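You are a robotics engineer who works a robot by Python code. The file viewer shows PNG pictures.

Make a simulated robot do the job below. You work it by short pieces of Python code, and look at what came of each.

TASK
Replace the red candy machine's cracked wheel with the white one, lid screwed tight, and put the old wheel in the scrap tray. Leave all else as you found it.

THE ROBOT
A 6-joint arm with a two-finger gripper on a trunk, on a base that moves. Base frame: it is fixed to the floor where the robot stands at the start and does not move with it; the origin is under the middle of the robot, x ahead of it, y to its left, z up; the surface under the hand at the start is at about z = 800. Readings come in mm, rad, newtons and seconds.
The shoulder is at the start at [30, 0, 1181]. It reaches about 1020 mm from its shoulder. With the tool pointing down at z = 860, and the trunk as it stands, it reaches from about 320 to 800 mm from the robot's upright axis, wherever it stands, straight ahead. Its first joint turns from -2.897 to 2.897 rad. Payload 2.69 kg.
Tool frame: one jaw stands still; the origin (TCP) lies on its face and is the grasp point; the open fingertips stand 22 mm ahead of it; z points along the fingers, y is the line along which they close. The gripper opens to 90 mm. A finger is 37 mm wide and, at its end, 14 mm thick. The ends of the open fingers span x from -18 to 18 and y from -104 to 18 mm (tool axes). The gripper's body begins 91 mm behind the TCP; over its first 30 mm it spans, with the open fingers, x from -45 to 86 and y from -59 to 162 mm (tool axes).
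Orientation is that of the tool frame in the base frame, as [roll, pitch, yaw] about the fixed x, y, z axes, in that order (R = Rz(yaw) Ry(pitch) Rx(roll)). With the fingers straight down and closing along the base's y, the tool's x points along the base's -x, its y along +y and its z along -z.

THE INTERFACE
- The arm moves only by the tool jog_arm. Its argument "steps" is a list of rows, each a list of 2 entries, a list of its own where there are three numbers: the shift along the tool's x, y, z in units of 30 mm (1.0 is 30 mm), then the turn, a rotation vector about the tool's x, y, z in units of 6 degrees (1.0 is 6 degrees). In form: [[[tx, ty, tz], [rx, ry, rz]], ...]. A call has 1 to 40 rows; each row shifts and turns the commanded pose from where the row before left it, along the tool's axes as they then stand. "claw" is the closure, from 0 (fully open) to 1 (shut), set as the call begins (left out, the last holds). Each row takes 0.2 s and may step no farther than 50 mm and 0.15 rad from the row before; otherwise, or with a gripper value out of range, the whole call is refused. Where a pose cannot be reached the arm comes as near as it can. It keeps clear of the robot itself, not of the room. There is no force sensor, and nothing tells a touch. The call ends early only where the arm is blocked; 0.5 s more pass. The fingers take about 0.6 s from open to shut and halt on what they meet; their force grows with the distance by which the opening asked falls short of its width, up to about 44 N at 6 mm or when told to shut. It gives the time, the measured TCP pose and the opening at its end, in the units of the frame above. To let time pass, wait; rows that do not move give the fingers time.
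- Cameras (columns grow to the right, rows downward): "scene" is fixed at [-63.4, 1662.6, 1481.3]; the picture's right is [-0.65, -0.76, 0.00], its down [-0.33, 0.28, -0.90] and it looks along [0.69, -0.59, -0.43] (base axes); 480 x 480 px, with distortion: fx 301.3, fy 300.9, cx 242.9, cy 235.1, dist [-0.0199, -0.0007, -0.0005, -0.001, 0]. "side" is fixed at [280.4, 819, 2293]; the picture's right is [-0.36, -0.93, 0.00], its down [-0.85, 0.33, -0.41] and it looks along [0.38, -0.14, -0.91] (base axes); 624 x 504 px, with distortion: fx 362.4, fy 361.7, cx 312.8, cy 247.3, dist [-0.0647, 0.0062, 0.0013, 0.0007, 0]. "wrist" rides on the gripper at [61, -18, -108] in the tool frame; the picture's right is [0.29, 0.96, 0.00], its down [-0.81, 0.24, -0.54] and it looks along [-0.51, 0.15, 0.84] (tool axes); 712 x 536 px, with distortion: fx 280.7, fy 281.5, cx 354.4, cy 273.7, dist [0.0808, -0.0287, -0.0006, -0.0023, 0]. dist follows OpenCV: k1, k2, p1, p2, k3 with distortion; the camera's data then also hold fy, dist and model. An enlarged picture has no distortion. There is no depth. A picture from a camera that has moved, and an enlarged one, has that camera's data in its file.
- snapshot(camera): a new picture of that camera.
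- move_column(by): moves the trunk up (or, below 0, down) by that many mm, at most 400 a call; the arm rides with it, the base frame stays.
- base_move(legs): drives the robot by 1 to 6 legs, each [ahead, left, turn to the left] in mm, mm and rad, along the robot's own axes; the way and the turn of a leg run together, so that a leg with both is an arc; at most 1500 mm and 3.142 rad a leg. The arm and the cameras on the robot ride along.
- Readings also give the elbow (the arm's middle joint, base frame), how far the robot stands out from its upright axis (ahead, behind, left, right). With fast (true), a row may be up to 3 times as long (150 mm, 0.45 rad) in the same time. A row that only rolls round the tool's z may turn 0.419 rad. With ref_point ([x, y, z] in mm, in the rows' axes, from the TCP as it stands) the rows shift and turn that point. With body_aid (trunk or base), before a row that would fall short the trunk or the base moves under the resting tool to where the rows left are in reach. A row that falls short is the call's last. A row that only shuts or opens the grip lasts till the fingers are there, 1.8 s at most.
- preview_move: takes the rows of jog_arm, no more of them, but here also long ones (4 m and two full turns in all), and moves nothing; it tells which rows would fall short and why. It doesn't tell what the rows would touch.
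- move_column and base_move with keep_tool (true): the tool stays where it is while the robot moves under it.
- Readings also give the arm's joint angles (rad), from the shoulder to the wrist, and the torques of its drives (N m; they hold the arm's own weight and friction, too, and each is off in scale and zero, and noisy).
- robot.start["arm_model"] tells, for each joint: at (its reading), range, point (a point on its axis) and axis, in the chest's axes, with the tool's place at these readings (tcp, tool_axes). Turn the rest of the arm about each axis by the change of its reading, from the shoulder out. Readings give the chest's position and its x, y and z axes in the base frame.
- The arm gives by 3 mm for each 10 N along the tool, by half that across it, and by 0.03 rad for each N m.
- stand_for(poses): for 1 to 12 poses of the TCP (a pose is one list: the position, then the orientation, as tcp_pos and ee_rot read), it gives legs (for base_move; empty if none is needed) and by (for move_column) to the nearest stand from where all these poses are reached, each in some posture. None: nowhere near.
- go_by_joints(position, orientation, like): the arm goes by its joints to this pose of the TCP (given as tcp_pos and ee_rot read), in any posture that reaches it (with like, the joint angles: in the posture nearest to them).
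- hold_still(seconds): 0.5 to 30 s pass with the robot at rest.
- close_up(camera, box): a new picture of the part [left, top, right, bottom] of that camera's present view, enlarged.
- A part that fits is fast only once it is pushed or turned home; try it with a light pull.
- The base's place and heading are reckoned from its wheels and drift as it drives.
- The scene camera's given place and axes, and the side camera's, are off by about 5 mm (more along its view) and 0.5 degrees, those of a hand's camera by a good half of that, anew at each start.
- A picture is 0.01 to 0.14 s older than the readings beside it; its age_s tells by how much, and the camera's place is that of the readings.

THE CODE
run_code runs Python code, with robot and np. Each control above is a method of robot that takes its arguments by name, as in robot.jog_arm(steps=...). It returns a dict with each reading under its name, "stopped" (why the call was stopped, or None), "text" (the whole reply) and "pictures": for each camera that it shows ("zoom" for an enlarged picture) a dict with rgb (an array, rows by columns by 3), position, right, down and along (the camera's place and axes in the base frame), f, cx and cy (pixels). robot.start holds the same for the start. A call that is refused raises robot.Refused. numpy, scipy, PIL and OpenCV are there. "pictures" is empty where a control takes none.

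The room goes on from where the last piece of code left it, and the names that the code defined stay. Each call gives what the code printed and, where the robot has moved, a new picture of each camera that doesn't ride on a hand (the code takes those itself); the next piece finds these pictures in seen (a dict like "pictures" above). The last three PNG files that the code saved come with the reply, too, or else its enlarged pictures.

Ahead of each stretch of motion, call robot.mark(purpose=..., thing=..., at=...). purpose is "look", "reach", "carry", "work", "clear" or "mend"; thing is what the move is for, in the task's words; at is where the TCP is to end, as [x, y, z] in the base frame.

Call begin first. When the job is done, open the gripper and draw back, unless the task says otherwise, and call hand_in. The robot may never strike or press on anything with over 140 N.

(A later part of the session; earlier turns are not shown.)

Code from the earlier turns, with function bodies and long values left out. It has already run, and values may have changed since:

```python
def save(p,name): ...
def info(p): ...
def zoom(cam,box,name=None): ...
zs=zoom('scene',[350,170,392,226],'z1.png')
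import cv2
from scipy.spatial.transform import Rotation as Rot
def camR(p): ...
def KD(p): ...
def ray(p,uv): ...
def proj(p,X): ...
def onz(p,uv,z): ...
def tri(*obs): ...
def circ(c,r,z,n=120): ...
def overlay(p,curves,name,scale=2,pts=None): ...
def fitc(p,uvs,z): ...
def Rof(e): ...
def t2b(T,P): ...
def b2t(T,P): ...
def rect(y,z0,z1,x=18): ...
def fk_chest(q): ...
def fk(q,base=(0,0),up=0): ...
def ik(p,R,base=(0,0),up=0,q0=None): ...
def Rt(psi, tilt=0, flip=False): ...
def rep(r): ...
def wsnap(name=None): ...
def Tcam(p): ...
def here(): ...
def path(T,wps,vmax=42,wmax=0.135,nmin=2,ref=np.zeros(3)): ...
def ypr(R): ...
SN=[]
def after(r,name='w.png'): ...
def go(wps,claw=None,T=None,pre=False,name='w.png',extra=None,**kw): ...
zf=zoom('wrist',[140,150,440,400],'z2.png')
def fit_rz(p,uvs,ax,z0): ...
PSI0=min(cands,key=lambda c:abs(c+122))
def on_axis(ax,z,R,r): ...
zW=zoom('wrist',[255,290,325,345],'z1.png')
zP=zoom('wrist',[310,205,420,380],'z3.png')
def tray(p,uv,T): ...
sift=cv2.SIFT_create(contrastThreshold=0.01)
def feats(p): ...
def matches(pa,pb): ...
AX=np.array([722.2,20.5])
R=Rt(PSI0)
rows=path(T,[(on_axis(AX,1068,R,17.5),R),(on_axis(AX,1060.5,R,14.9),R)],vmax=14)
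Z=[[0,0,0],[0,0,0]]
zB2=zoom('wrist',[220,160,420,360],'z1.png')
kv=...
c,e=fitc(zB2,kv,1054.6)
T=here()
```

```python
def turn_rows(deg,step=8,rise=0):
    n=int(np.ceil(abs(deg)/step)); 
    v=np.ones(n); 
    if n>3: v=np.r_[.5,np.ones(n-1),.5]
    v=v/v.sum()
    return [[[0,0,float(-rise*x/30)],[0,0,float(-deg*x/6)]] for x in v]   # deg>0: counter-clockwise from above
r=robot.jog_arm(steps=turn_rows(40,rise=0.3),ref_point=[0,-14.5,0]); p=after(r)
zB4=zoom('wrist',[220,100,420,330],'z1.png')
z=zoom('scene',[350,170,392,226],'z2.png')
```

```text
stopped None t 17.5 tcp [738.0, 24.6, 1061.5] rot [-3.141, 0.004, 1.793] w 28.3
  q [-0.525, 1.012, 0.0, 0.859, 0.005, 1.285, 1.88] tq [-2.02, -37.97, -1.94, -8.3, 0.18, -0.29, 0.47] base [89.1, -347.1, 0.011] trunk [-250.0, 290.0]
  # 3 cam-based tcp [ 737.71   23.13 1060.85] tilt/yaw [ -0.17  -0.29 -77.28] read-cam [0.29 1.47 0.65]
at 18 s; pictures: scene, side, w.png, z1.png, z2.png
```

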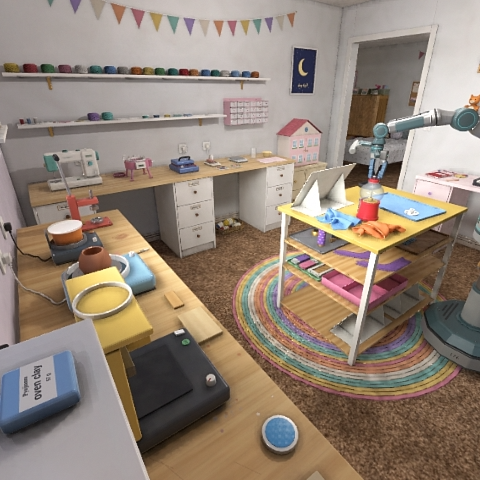

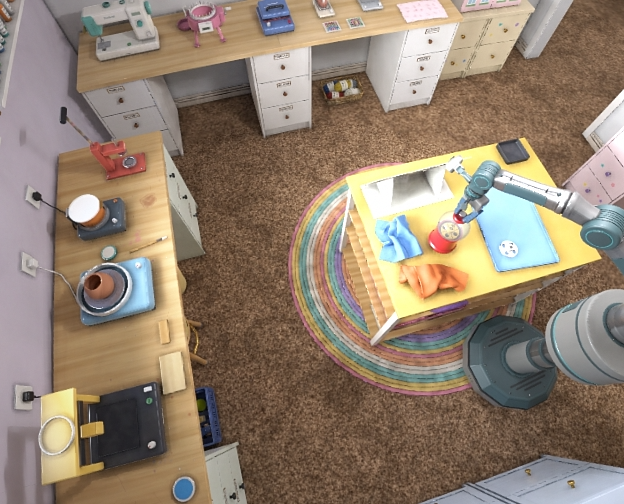

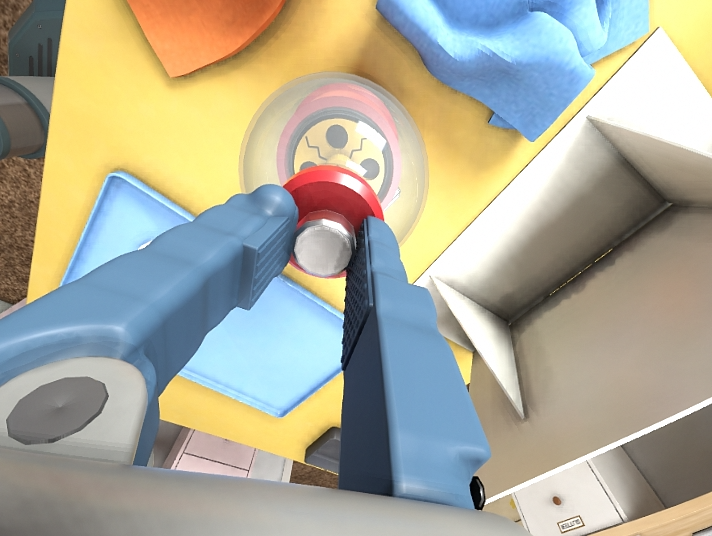

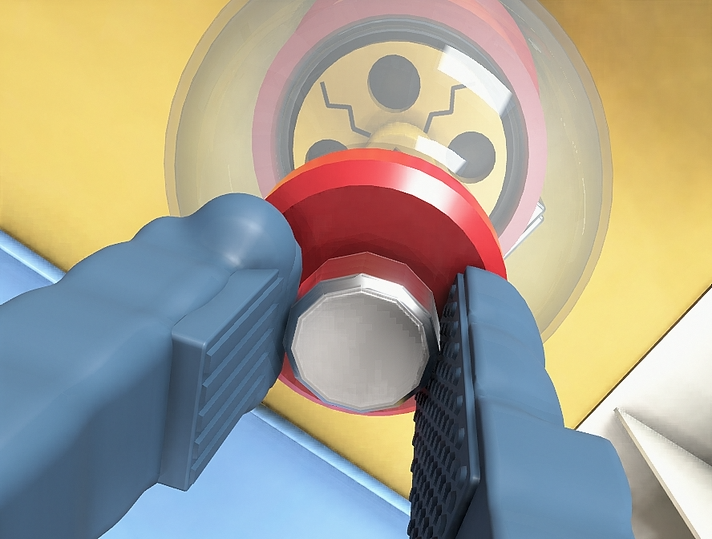

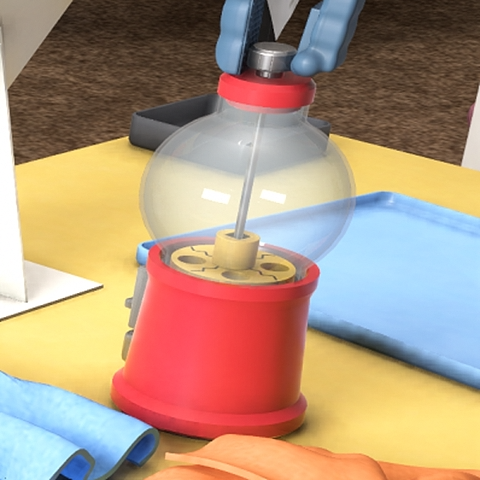

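```python
rows=turn_rows(270,step=8.2,rise=2.2)
print(len(rows),robot.preview_move(steps=rows,ref_point=[0,-14.5,0])['text'])
r=robot.jog_arm(steps=rows,ref_point=[0,-14.5,0]); p=after(r)
T=SN[-1]['T']; print('knob axis',t2b(T,[0,-14.5,7]))
zB5=zoom('wrist',[220,100,420,330],'z1.png')
z=zoom('scene',[350,170,392,226],'z2.png')
z=zoom('scene',[362,173,386,197],'z3.png')
```

```text
34 every row is in reach
stopped None t 24.7 tcp [724.2, 8.0, 1062.6] rot [3.138, 0.012, 0.227] w 28.3
  q [-0.515, 0.948, 0.0, 0.984, 0.009, 1.23, -2.852] tq [1.01, -39.52, -2.0, -9.43, -0.28, -0.11, 0.43] base [89.1, -347.1, 0.011] trunk [-250.0, 290.0]
  # 4 cam-based tcp [ 723.59    8.24 1062.31] tilt/yaw [   0.23   -0.68 -166.92] read-cam [ 0.61 -0.24  0.29]
knob axis [[ 720.23   22.32 1055.25]]
at 25 s; pictures: scene, side, z1.png, z2.png, z3.png
```

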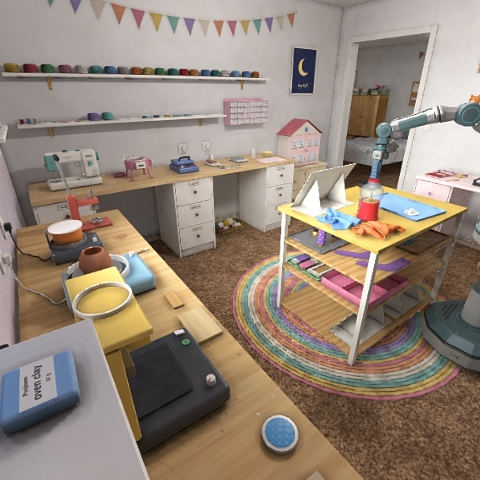

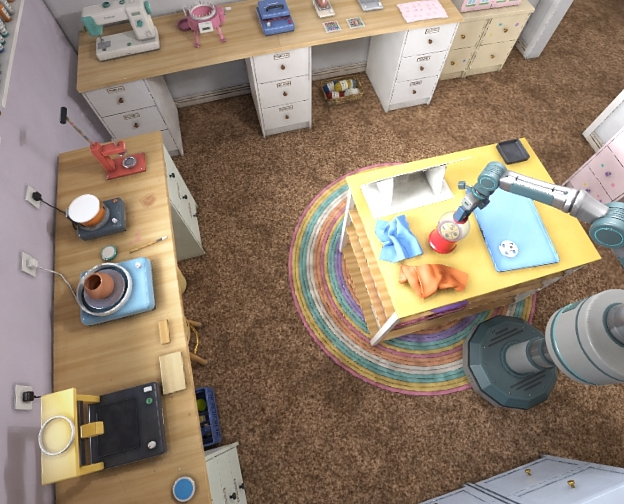

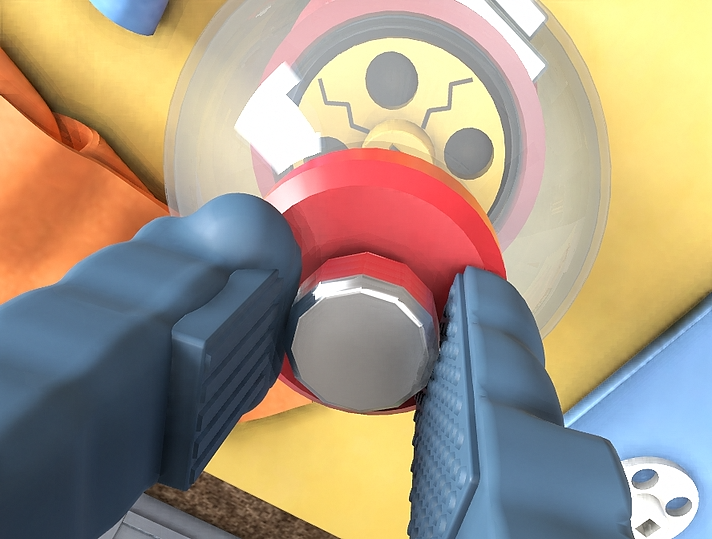

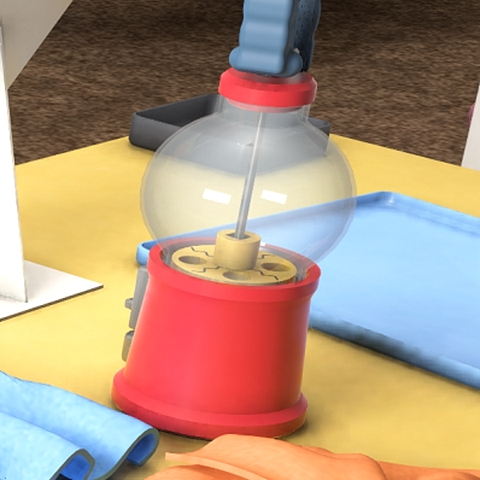

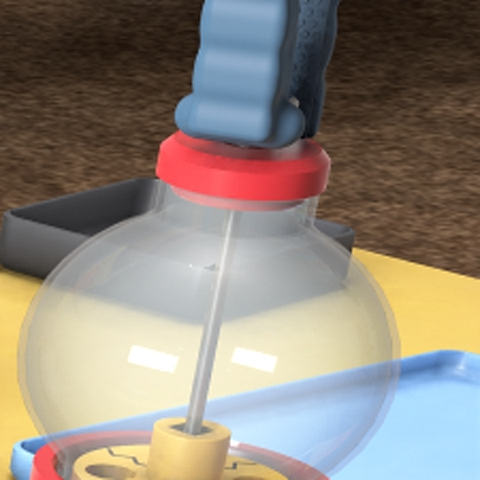

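```python
def shift(pa,pb,box):
    a=cv2.cvtColor(pa['rgb'],cv2.COLOR_RGB2GRAY).astype(np.float32); b=cv2.cvtColor(pb['rgb'],cv2.COLOR_RGB2GRAY).astype(np.float32)
    l,t,r_,bt=box; m=12
    res=cv2.matchTemplate(b[max(0,t-m):bt+m,max(0,l-m):r_+m],a[t:bt,l:r_],cv2.TM_CCOEFF_NORMED)
    j,i=np.unravel_index(res.argmax(),res.shape)
    def sub(v): 
        return 0.5*(v[0]-v[2])/(v[0]-2*v[1]+v[2]) if len(v)==3 else 0
    return np.array([i+sub(res[j,max(i-1,0):i+2])-min(m,l),j+sub(res[max(j-1,0):j+2,i])-min(m,t)]).round(2),round(float(res.max()),3)
BX=dict(footL=(100,360,150,420),footR=(280,380,320,432),coin=(115,265,150,365),wheel=(170,228,300,290),lidR=(295,80,325,115),lidL=(210,75,235,110),globeR=(335,150,365,220),tray=(125,100,175,150))
def mstate(name=None):
    z=zoom('scene',[350,170,392,226],name)
    print({k:tuple(shift(zs,z,b)[0]) for k,b in BX.items()}.__repr__().replace('np.float64','')); return z
mstate()
r=robot.jog_arm(steps=[[[0,0,-2/30],[0,0,0]]]*2); p=after(r)
mstate('z2.png'); z=zoom('scene',[362,173,386,197],'z3.png')
```

```text
{'footL': ((0.33), (0.2)), 'footR': ((0.8), (0.13)), 'coin': ((0.26), (0.81)), 'wheel': ((0.75), (0.24)), 'lidR': ((1.06), (-0.67)), 'lidL': ((0.77), (-0.64)), 'globeR': ((0.77), (-0.13)), 'tray': ((0.25), (0.12))}
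stopped None t 25.2 tcp [724.4, 7.8, 1062.7] rot [3.138, 0.012, 0.227] w 28.3
  q [-0.513, 0.946, 0.0, 0.984, 0.009, 1.232, -2.854] tq [0.54, -43.47, -1.77, -11.49, -0.08, -0.06, 0.38] base [89.1, -347.1, 0.011] trunk [-250.0, 290.0]
  # 5 cam-based tcp [ 723.89    8.13 1062.36] tilt/yaw [   0.22   -0.73 -166.91] read-cam [ 0.51 -0.33  0.34]
{'footL': ((0.35), (0.19)), 'footR': ((0.79), (0.1)), 'coin': ((0.25), (0.77)), 'wheel': ((0.77), (0.16)), 'lidR': ((1.07), (-0.79)), 'lidL': ((0.78), (-0.72)), 'globeR': ((0.78), (-0.13)), 'tray': ((0.24), (0.11))}
at 25 s; pictures: scene, side, w.png, z2.png, z3.png
```

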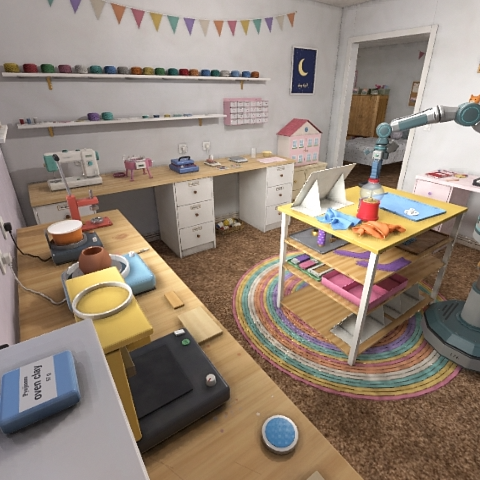

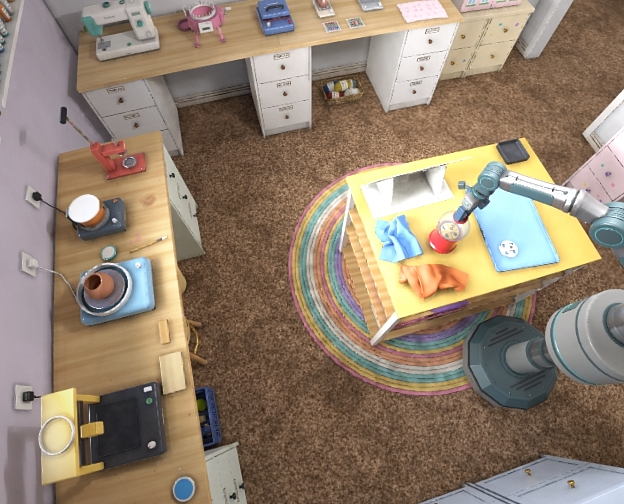

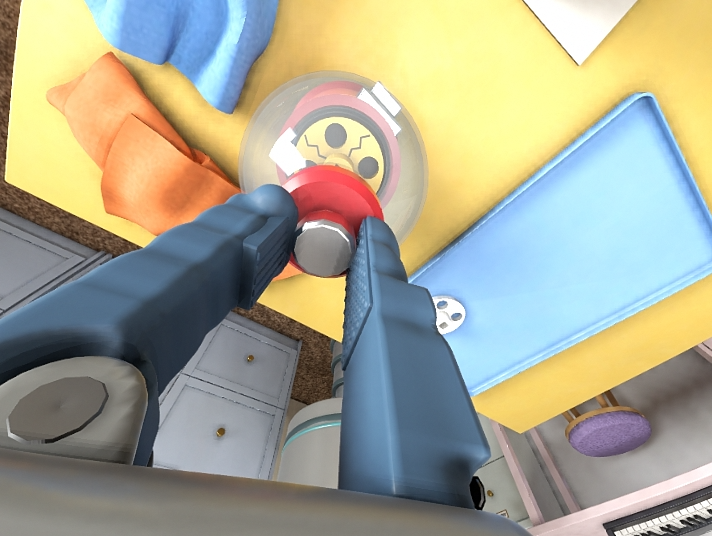

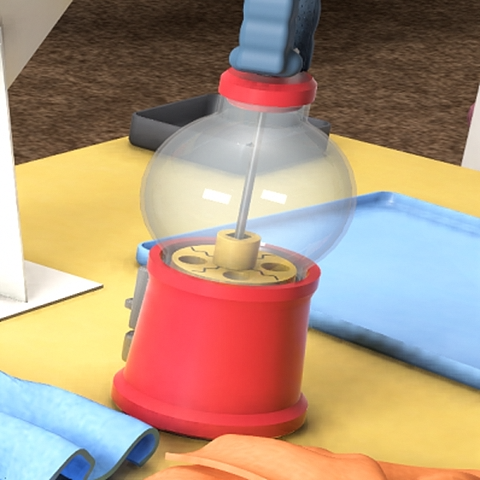

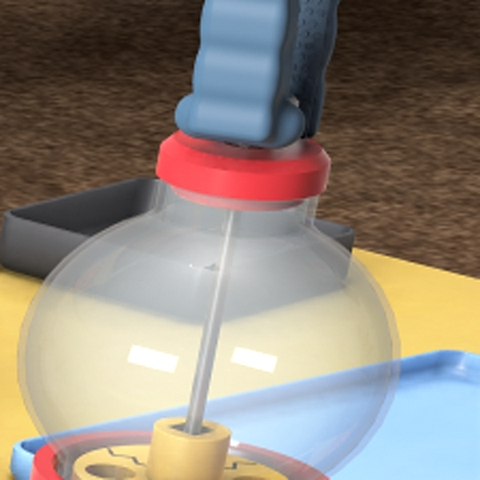

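```python
AX=np.array([723.2,22.6])
CMD=(np.array([725.0,6.8,1067.0]),Rt(PSI0+310))
def rows_to(T,poses):
    rows=[];p0,R0=T
    for p,R in poses:
        rows.append([list(map(float,R0.T@(p-p0)/30)),list(map(float,np.degrees(Rot.from_matrix(R0.T@R).as_rotvec())/6))]); p0,R0=p,R
    return rows
def ease(n,k0=2.):
    k=np.arange(n)+.5; v=np.minimum(1,np.minimum(k,n-k)/k0); return np.cumsum(v)/v.sum()
def rewind(CMD,psi0,psi1,z0,z1,rend=14.9,clear=20.):
    poses=[CMD,(on_axis(AX,z0,Rt(psi0),clear),Rt(psi0))]
    n=int(np.ceil(abs(psi1-psi0)/21))+2
    for u in ease(n):
        R=Rt(psi0+u*(psi1-psi0)); poses.append((on_axis(AX,z0+u*(z1-z0),R,clear),R))
    poses+= [(on_axis(AX,z1,R,(clear+rend)/2),R),(on_axis(AX,z1,R,rend),R)]
    return rows_to(CMD,poses),poses[-1]
rows,CM2=rewind(CMD,PSI0+310,PSI0-20,1065,1061.0,rend=15.2)
print(len(rows),robot.preview_move(steps=rows)['text'])
robot.mark(purpose='work',thing="unscrew the lid: take the knob anew",at=list(CM2[0]))
r=robot.jog_arm(steps=rows,claw=0.52,fast=True); p=after(r); CMD=CM2
T=SN[-1]['T']; print(CMD[0],b2t(T,[*AX,1055]))
zB6=zoom('wrist',[220,160,420,360],'z1.png'); mstate('z2.png')
```

```text
22 every row is in reach
stopped None t 30.7 tcp [733.1, 10.7, 1063.8] rot [3.139, 0.004, 0.751] w 43.6
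  q [-0.511, 0.981, 0.0, 0.915, 0.005, 1.262, 2.906] tq [-1.65, -33.84, -1.91, -6.18, 0.31, 0.03, 0.38] base [89.1, -347.1, 0.011] trunk [-250.0, 290.0]
  # 6 cam-based tcp [ 734.61   10.51 1063.43] tilt/yaw [   0.06   -0.29 -136.86] read-cam [-1.51  0.19  0.37]
[ 733.54   11.46 1061.  ] [[ -0.02 -16.63   8.41]]
{'footL': ((0.36), (0.17)), 'footR': ((0.56), (0.11)), 'coin': ((0.27), (0.84)), 'wheel': ((0.79), (0.28)), 'lidR': ((1.24), (-0.77)), 'lidL': ((0.88), (-0.51)), 'globeR': ((0.78), (-0.13)), 'tray': ((0.27), (0.12))}
at 31 s; pictures: scene, side, w.png, z1.png, z2.png
```

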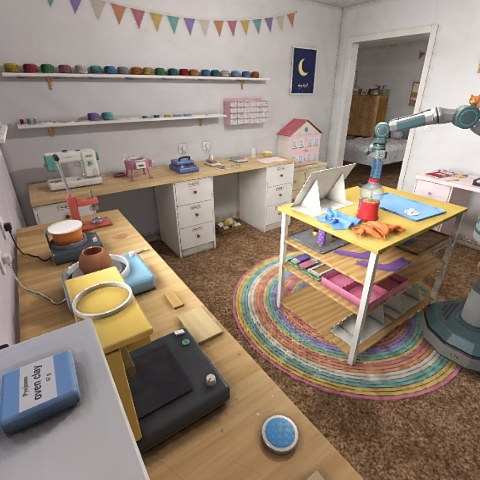

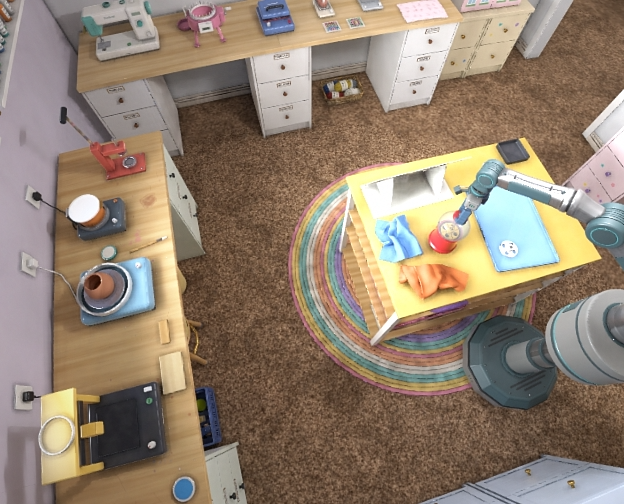

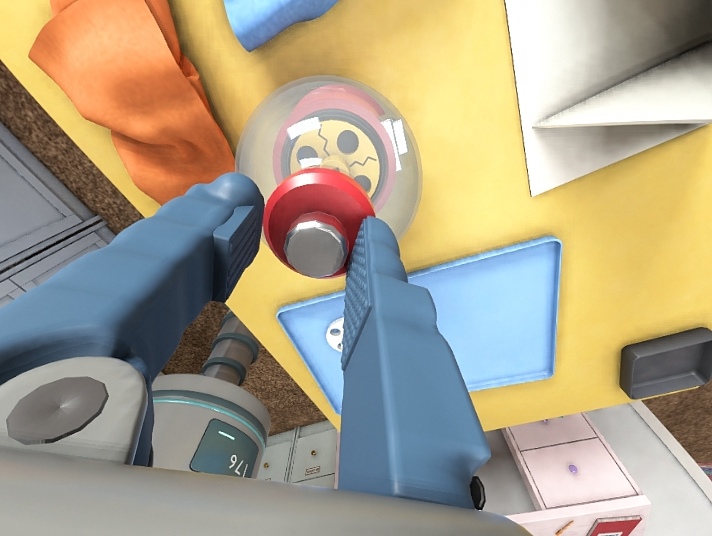

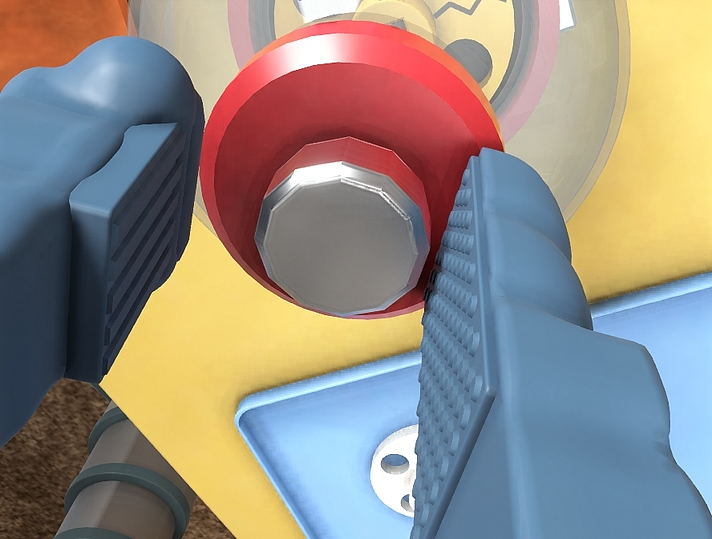

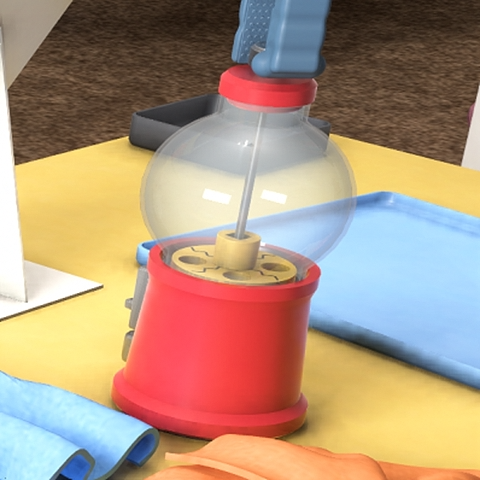

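```python
robot.mark(purpose='work',thing="unscrew the lid",at=list(on_axis(AX,1064,Rt(PSI0+310),14.5)))
r=rep(robot.jog_arm(steps=[[[0,-1.8/30,2.0/30],[0,0,0]]]))
T=here(); print(T[0],b2t(T,[*AX,1055]))
rows=[Z]+turn_rows(165,step=8.2,rise=2.5)
r=robot.jog_arm(steps=rows,ref_point=[0,-14.3,0],claw=1.0); p=after(r)
T=SN[-1]['T']; print('knob axis',t2b(T,[0,-14.3,7]))
zB7=zoom('wrist',[220,160,420,360],'z1.png'); mstate('z2.png')
```

```text
stopped None t 31.2 tcp [732.7, 12.3, 1062.3] rot [3.139, 0.004, 0.753] w 43.6
  q [-0.515, 0.981, 0.0, 0.92, 0.005, 1.257, 2.908] tq [-1.97, -33.85, -1.82, -6.05, 0.26, 0.04, 0.41] base [89.1, -347.1, 0.011] trunk [-250.0, 290.0]
[ 734.32   11.67 1061.95] [[ -0.57 -15.59   6.93]]
stopped None t 36.6 tcp [715.4, 35.0, 1063.0] rot [3.14, -0.003, -2.659] w 28.3
  q [-0.552, 0.97, 0.0, 0.941, 0.012, 1.246, 0.07] tq [-2.06, -34.66, -2.0, -7.93, 0.31, -1.22, 0.28] base [89.1, -347.1, 0.011] trunk [-250.0, 290.0]
  # 7 cam-based tcp [ 715.82   34.08 1061.79] tilt/yaw [ 0.05  0.21 27.79] read-cam [-0.42  0.92  1.21]
knob axis [[ 722.46   21.42 1054.78]]
{'footL': ((0.37), (0.13)), 'footR': ((0.96), (-0.87)), 'coin': ((-0.11), (0.37)), 'wheel': ((-0.11), (-0.46)), 'lidR': ((-0.93), (-3.02)), 'lidL': ((-1.25), (-1.97)), 'globeR': ((-0.52), (0.08)), 'tray': ((-0.3), (-0.13))}
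at 37 s; pictures: scene, side, w.png, z1.png, z2.png
```

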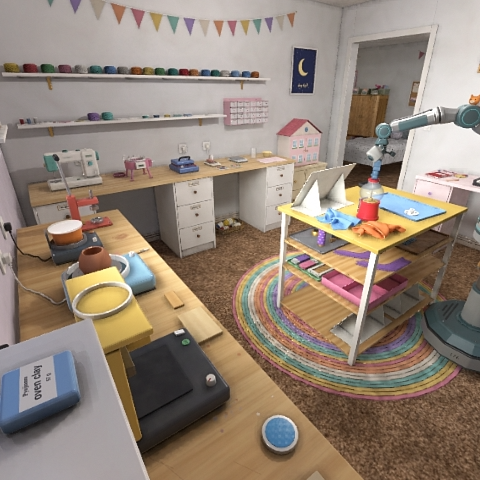

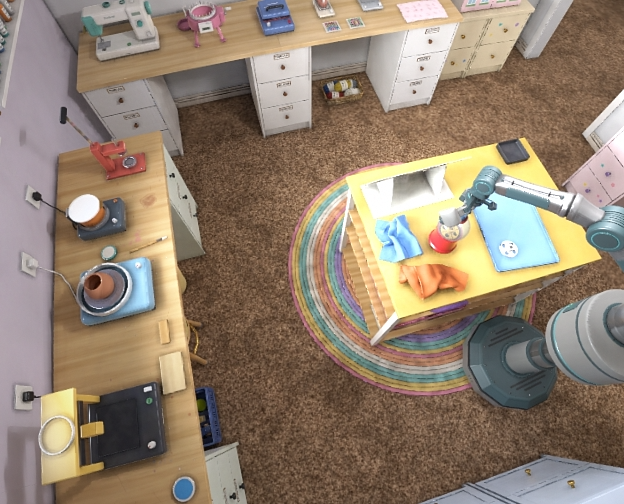

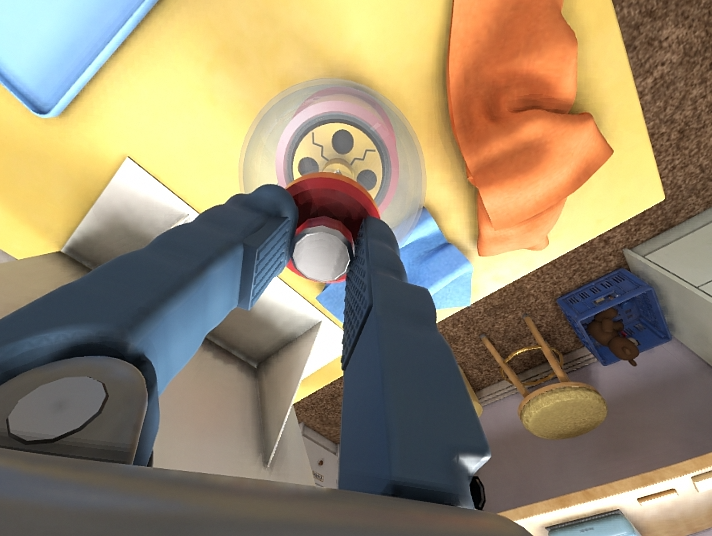

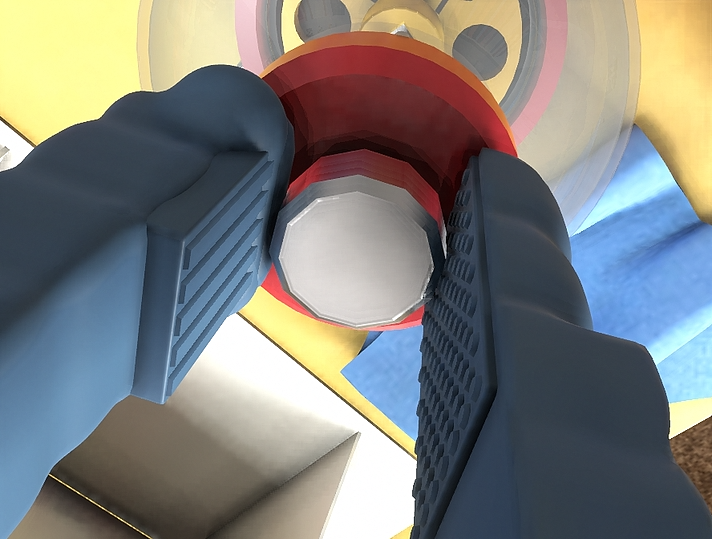

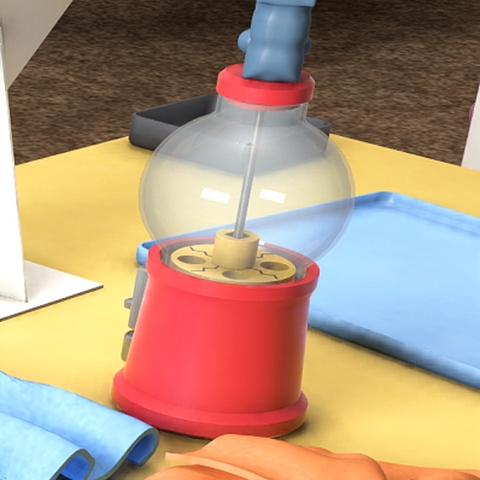

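```python
rows=[[[2.8/30,0,0],[0,0,0]]]+turn_rows(165,step=8.2,rise=2.0)
r=robot.jog_arm(steps=rows,ref_point=[-1.4,-14.3,0]); p=after(r)
T=SN[-1]['T']; print('knob axis',t2b(T,[-1.4,-14.3,7]))
zB8=zoom('wrist',[220,160,420,360],'z1.png'); mstate('z2.png'); z=zoom('scene',[362,173,386,197],'z3.png')
```

```text
stopped None t 41.6 tcp [727.1, 10.6, 1063.5] rot [3.137, 0.005, 0.231] w 28.3
  q [-0.515, 0.953, 0.0, 0.969, 0.005, 1.236, -2.854] tq [-3.71, -39.21, -1.88, -10.27, 0.68, -0.25, 0.41] base [89.1, -347.1, 0.011] trunk [-250.0, 290.0]
  # 8 cam-based tcp [ 727.19    8.24 1062.59] tilt/yaw [   0.29   -0.37 -166.69] read-cam [-0.09  2.36  0.91]
knob axis [[ 722.5    21.79 1055.53]]
{'footL': ((0.36), (0.18)), 'footR': ((0.76), (-0.04)), 'coin': ((0.12), (0.71)), 'wheel': ((0.83), (0.12)), 'lidR': ((1.46), (-2.52)), 'lidL': ((0.86), (-0.92)), 'globeR': ((0.8), (-0.14)), 'tray': ((0.24), (0.12))}
at 42 s; pictures: scene, side, z1.png, z2.png, z3.png
```

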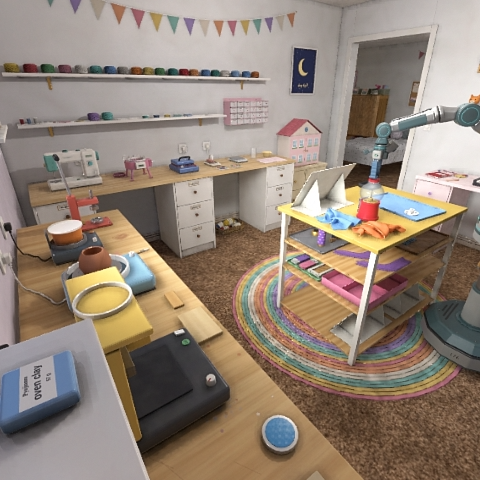

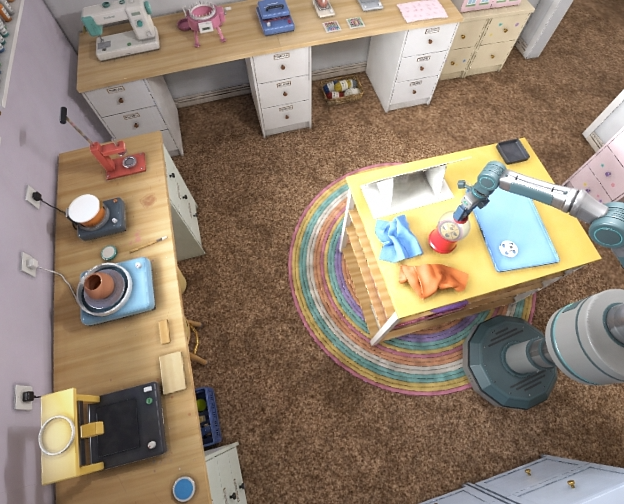

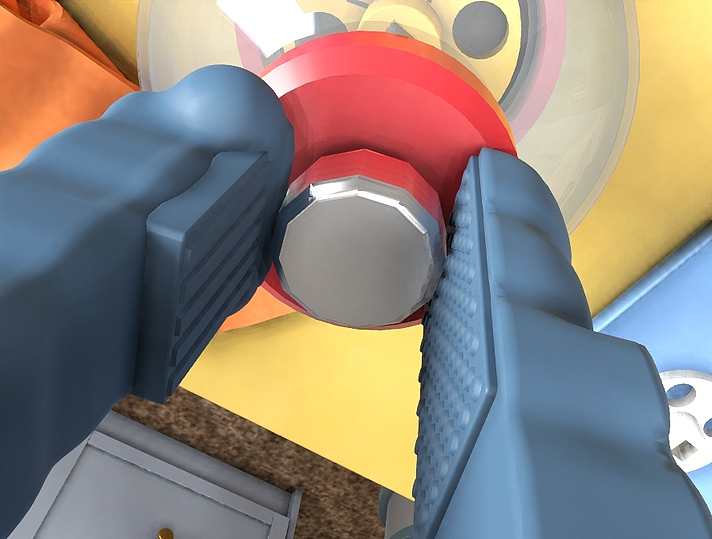

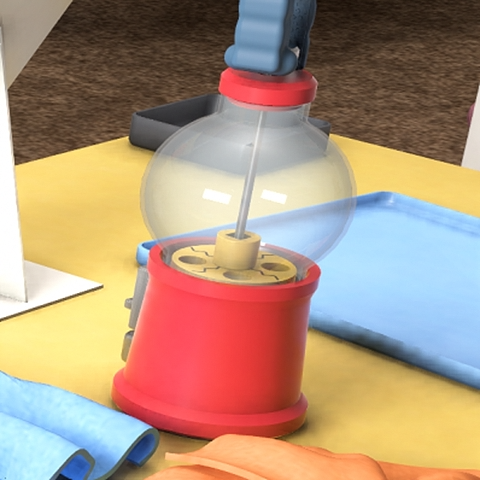

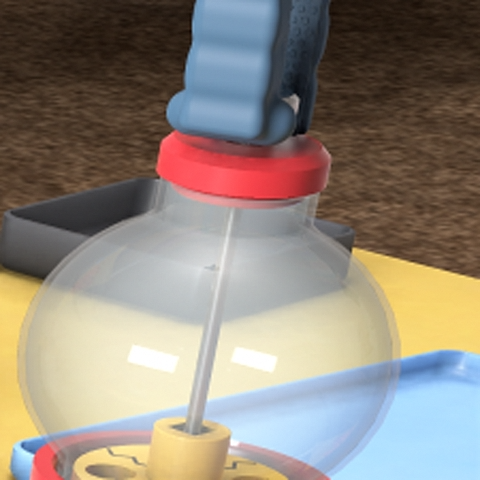

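```python
AX=np.array([722.7,21.9])
CMD=(np.array([727.1,8.1,1065.7]),Rt(PSI0+310))
rows,CM2=rewind(CMD,PSI0+310,PSI0-20,1064.5,1061.7,rend=14.3,clear=19.5)
robot.mark(purpose='work',thing="unscrew the lid: take the knob anew",at=list(CM2[0]))
r=robot.jog_arm(steps=rows,claw=0.52,fast=True); p=after(r); CMD=CM2
T=SN[-1]['T']; print(CMD[0],b2t(T,[*AX,1055]))
zB6=zoom('wrist',[220,160,420,360],'z1.png'); mstate('z2.png')
```

```text
stopped None t 47.1 tcp [731.6, 11.6, 1062.6] rot [3.138, 0.0, 0.746] w 43.4
  q [-0.515, 0.974, 0.0, 0.934, 0.005, 1.244, 2.913] tq [-4.22, -29.71, -1.87, -4.58, 0.87, 0.0, 0.43] base [89.1, -347.1, 0.011] trunk [-250.0, 290.0]
  # 9 cam-based tcp [ 731.47   11.01 1062.65] tilt/yaw [   0.17    0.01 -137.16] read-cam [ 0.13  0.59 -0.05]
[ 732.42   11.42 1061.7 ] [[  0.97 -13.97   7.61]]
{'footL': ((0.37), (0.15)), 'footR': ((0.52), (-0.1)), 'coin': ((0.14), (0.75)), 'wheel': ((0.87), (0.16)), 'lidR': ((2.7), (-12.0)), 'lidL': ((1.0), (-0.88)), 'globeR': ((0.8), (-0.13)), 'tray': ((0.26), (0.13))}
at 47 s; pictures: scene, side, w.png, z1.png, z2.png
```

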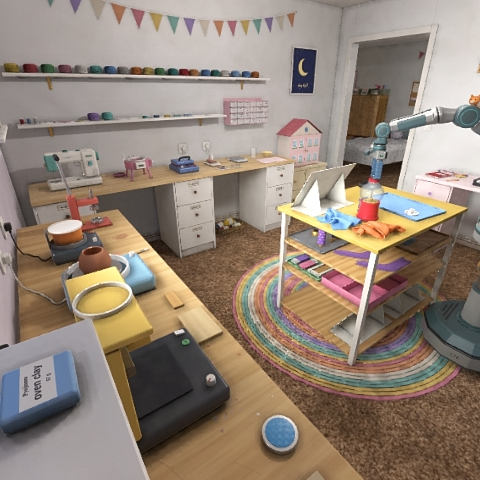

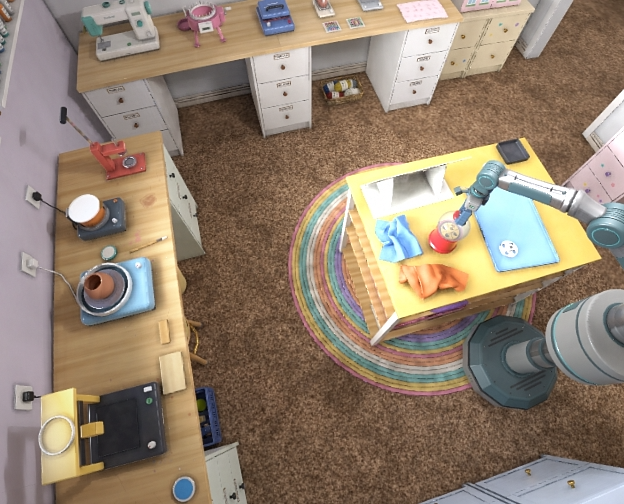

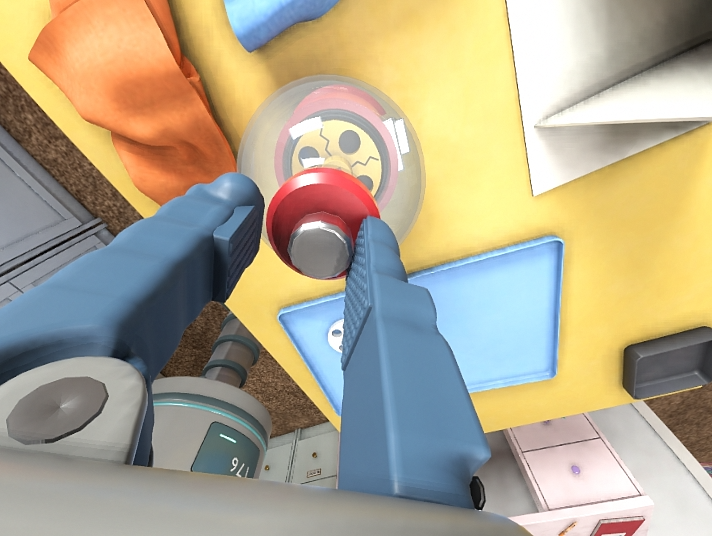

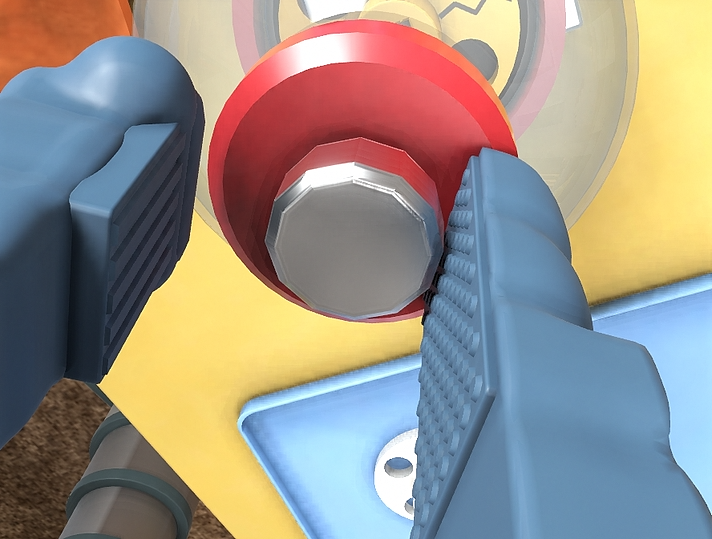

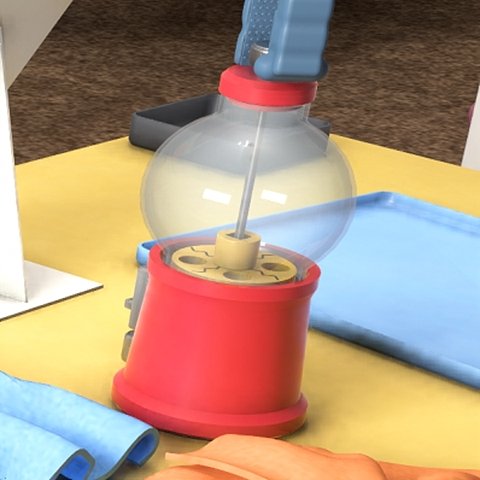

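```python
robot.mark(purpose='work',thing="unscrew the lid",at=list(on_axis(AX,1066,Rt(PSI0+145),14.5)))
rows=[Z,[[0,0.8/30,-2.5/30],[0,0,-0.5]]]+turn_rows(162,step=8.2,rise=2.5)
r=robot.jog_arm(steps=rows,ref_point=[0.3,-14.3,0],claw=1.0); p=after(r)
T=SN[-1]['T']; print('knob axis',t2b(T,[0.3,-14.3,7]))
zB7=zoom('wrist',[220,160,420,360],'z1.png'); mstate('z2.png'); z=zoom('scene',[362,173,386,197],'z3.png')
```

```text
stopped None t 52.5 tcp [715.6, 35.7, 1062.8] rot [3.139, -0.004, -2.656] w 28.3
  q [-0.552, 0.967, 0.0, 0.942, 0.012, 1.246, 0.068] tq [-2.75, -38.83, -1.8, -10.42, 0.33, -0.73, 0.33] base [89.1, -347.1, 0.011] trunk [-250.0, 290.0]
  # 10 cam-based tcp [ 716.48   35.87 1063.05] tilt/yaw [ 0.08  0.16 27.92] read-cam [-0.88 -0.17 -0.25]
knob axis [[ 722.89   23.09 1056.03]]
{'footL': ((0.34), (0.12)), 'footR': ((0.76), (-0.42)), 'coin': ((-0.19), (0.51)), 'wheel': ((0.31), (-0.17)), 'lidR': ((0.58), (-3.56)), 'lidL': ((0.01), (-1.57)), 'globeR': ((0.08), (-0.04)), 'tray': ((-0.02), (0.0))}
at 52 s; pictures: scene, side, z1.png, z2.png, z3.png
```

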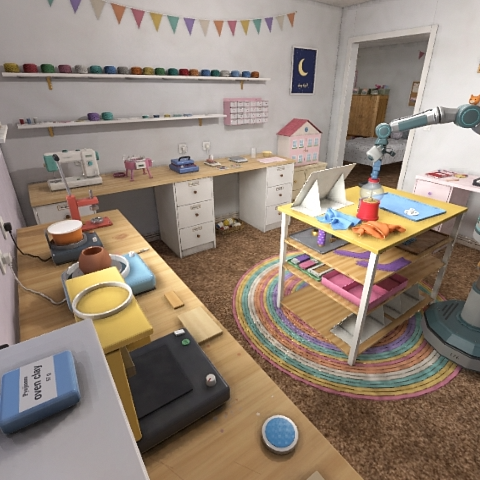

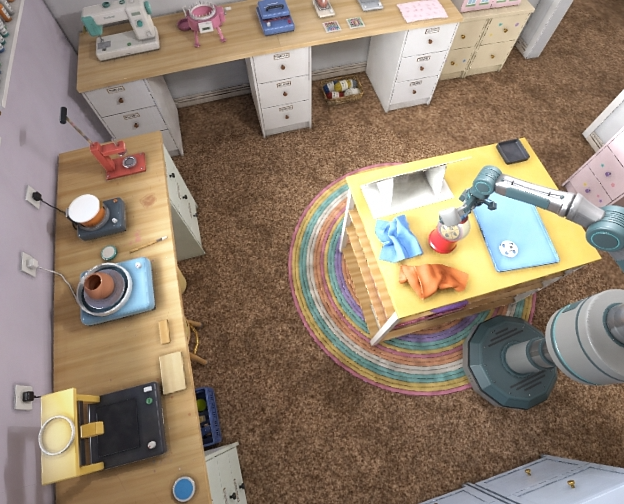

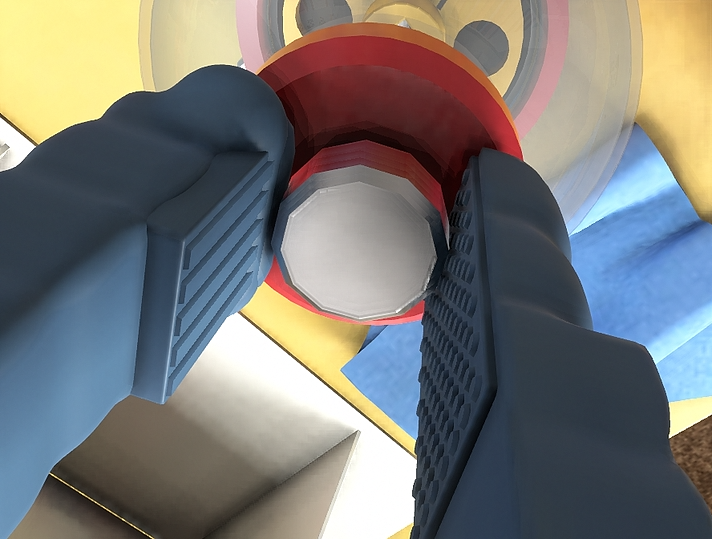

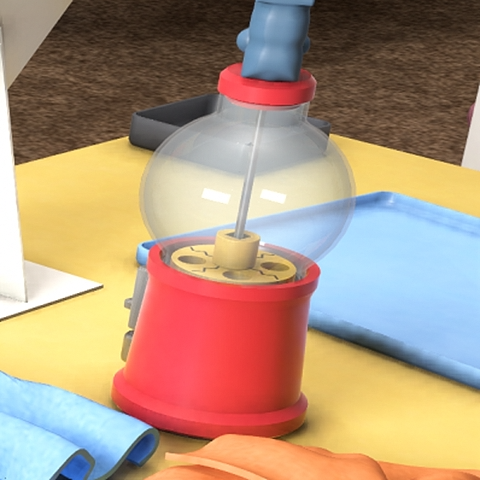

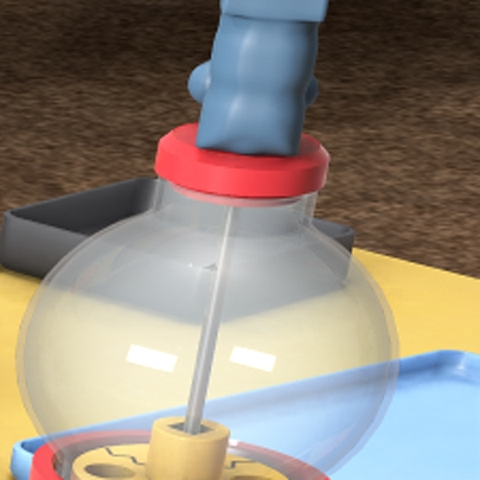

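```python
rows=turn_rows(165,step=8.2,rise=0.5); rows[0][0][0]=1.0/30; rows[0][0][1]=-0.6/30
r=robot.jog_arm(steps=rows,ref_point=[0.0,-14.3,0]); p=after(r)
T=SN[-1]['T']; print('knob axis',t2b(T,[0.0,-14.3,7]))
mstate('z2.png'); z=zoom('scene',[362,173,386,197],'z3.png')
```

```text
stopped None t 57.3 tcp [725.2, 8.5, 1064.1] rot [3.141, -0.001, 0.23] w 28.3
  q [-0.515, 0.941, 0.0, 0.993, 0.007, 1.22, -2.854] tq [-1.37, -38.39, -1.77, -9.35, 0.09, 0.69, 0.45] base [89.1, -347.1, 0.011] trunk [-250.0, 290.0]
  # 11 cam-based tcp [ 725.13    7.86 1062.06] tilt/yaw [   0.11   -0.12 -166.79] read-cam [0.07 0.64 2.04]
knob axis [[ 721.85   21.77 1055.04]]
{'footL': ((0.31), (0.16)), 'footR': ((0.7), (-0.13)), 'coin': ((0.04), (0.65)), 'wheel': ((0.79), (0.08)), 'lidR': ((1.62), (-3.83)), 'lidL': ((0.84), (-1.06)), 'globeR': ((0.78), (-0.14)), 'tray': ((0.22), (0.11))}
at 57 s; pictures: scene, side, w.png, z2.png, z3.png
```

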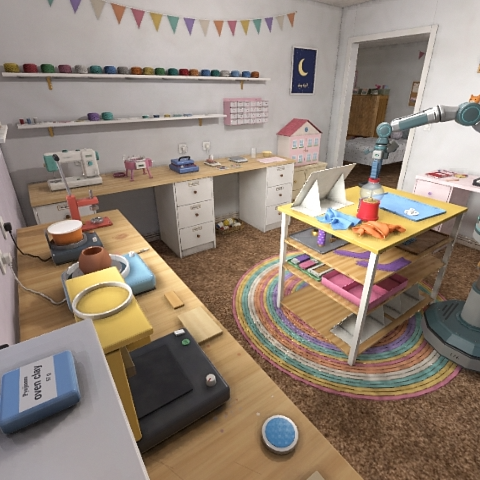

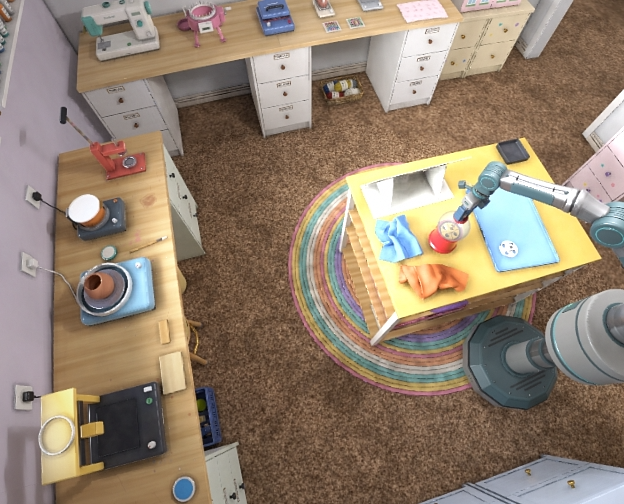

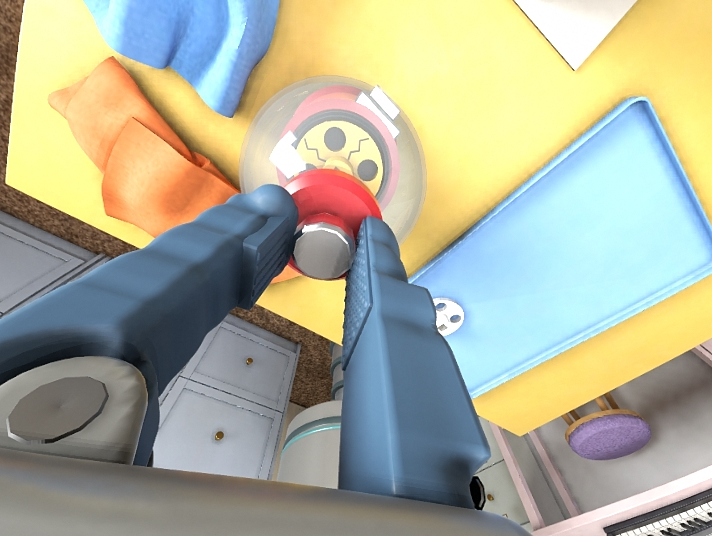

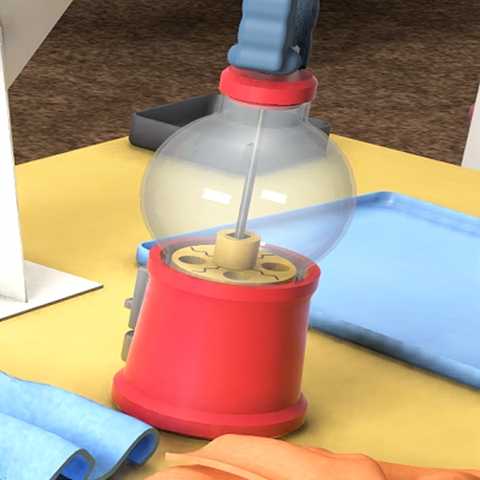

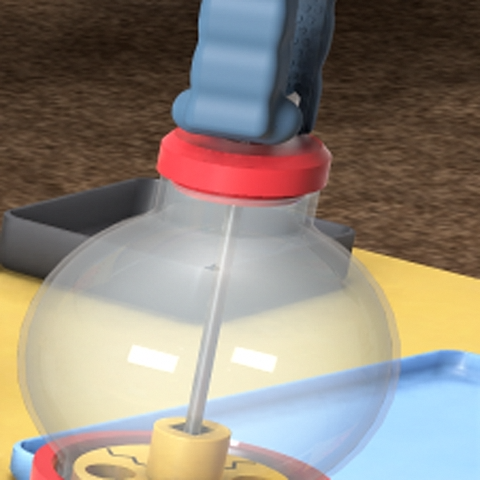

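```python
r=robot.jog_arm(steps=[[[0,0,-2/30],[0,0,0]]]*2); p=after(r)
mstate('z2.png'); z=zoom('scene',[362,173,386,197],'z3.png')
```

```text
stopped None t 57.9 tcp [725.3, 8.4, 1064.2] rot [3.139, 0.001, 0.23] w 28.3
  q [-0.515, 0.939, 0.0, 0.995, 0.005, 1.22, -2.852] tq [0.48, -44.76, -1.84, -12.84, -0.23, 0.2, 0.47] base [89.1, -347.1, 0.011] trunk [-250.0, 290.0]
  # 12 cam-based tcp [ 725.32    7.82 1062.16] tilt/yaw [   0.2    -0.19 -166.84] read-cam [-0.02  0.58  2.04]
{'footL': ((0.32), (0.17)), 'footR': ((0.71), (-0.13)), 'coin': ((0.03), (0.65)), 'wheel': ((0.79), (0.08)), 'lidR': ((1.6), (-3.79)), 'lidL': ((0.88), (-0.99)), 'globeR': ((0.76), (-0.13)), 'tray': ((0.22), (0.11))}
at 58 s; pictures: scene, side, w.png, z2.png, z3.png
```

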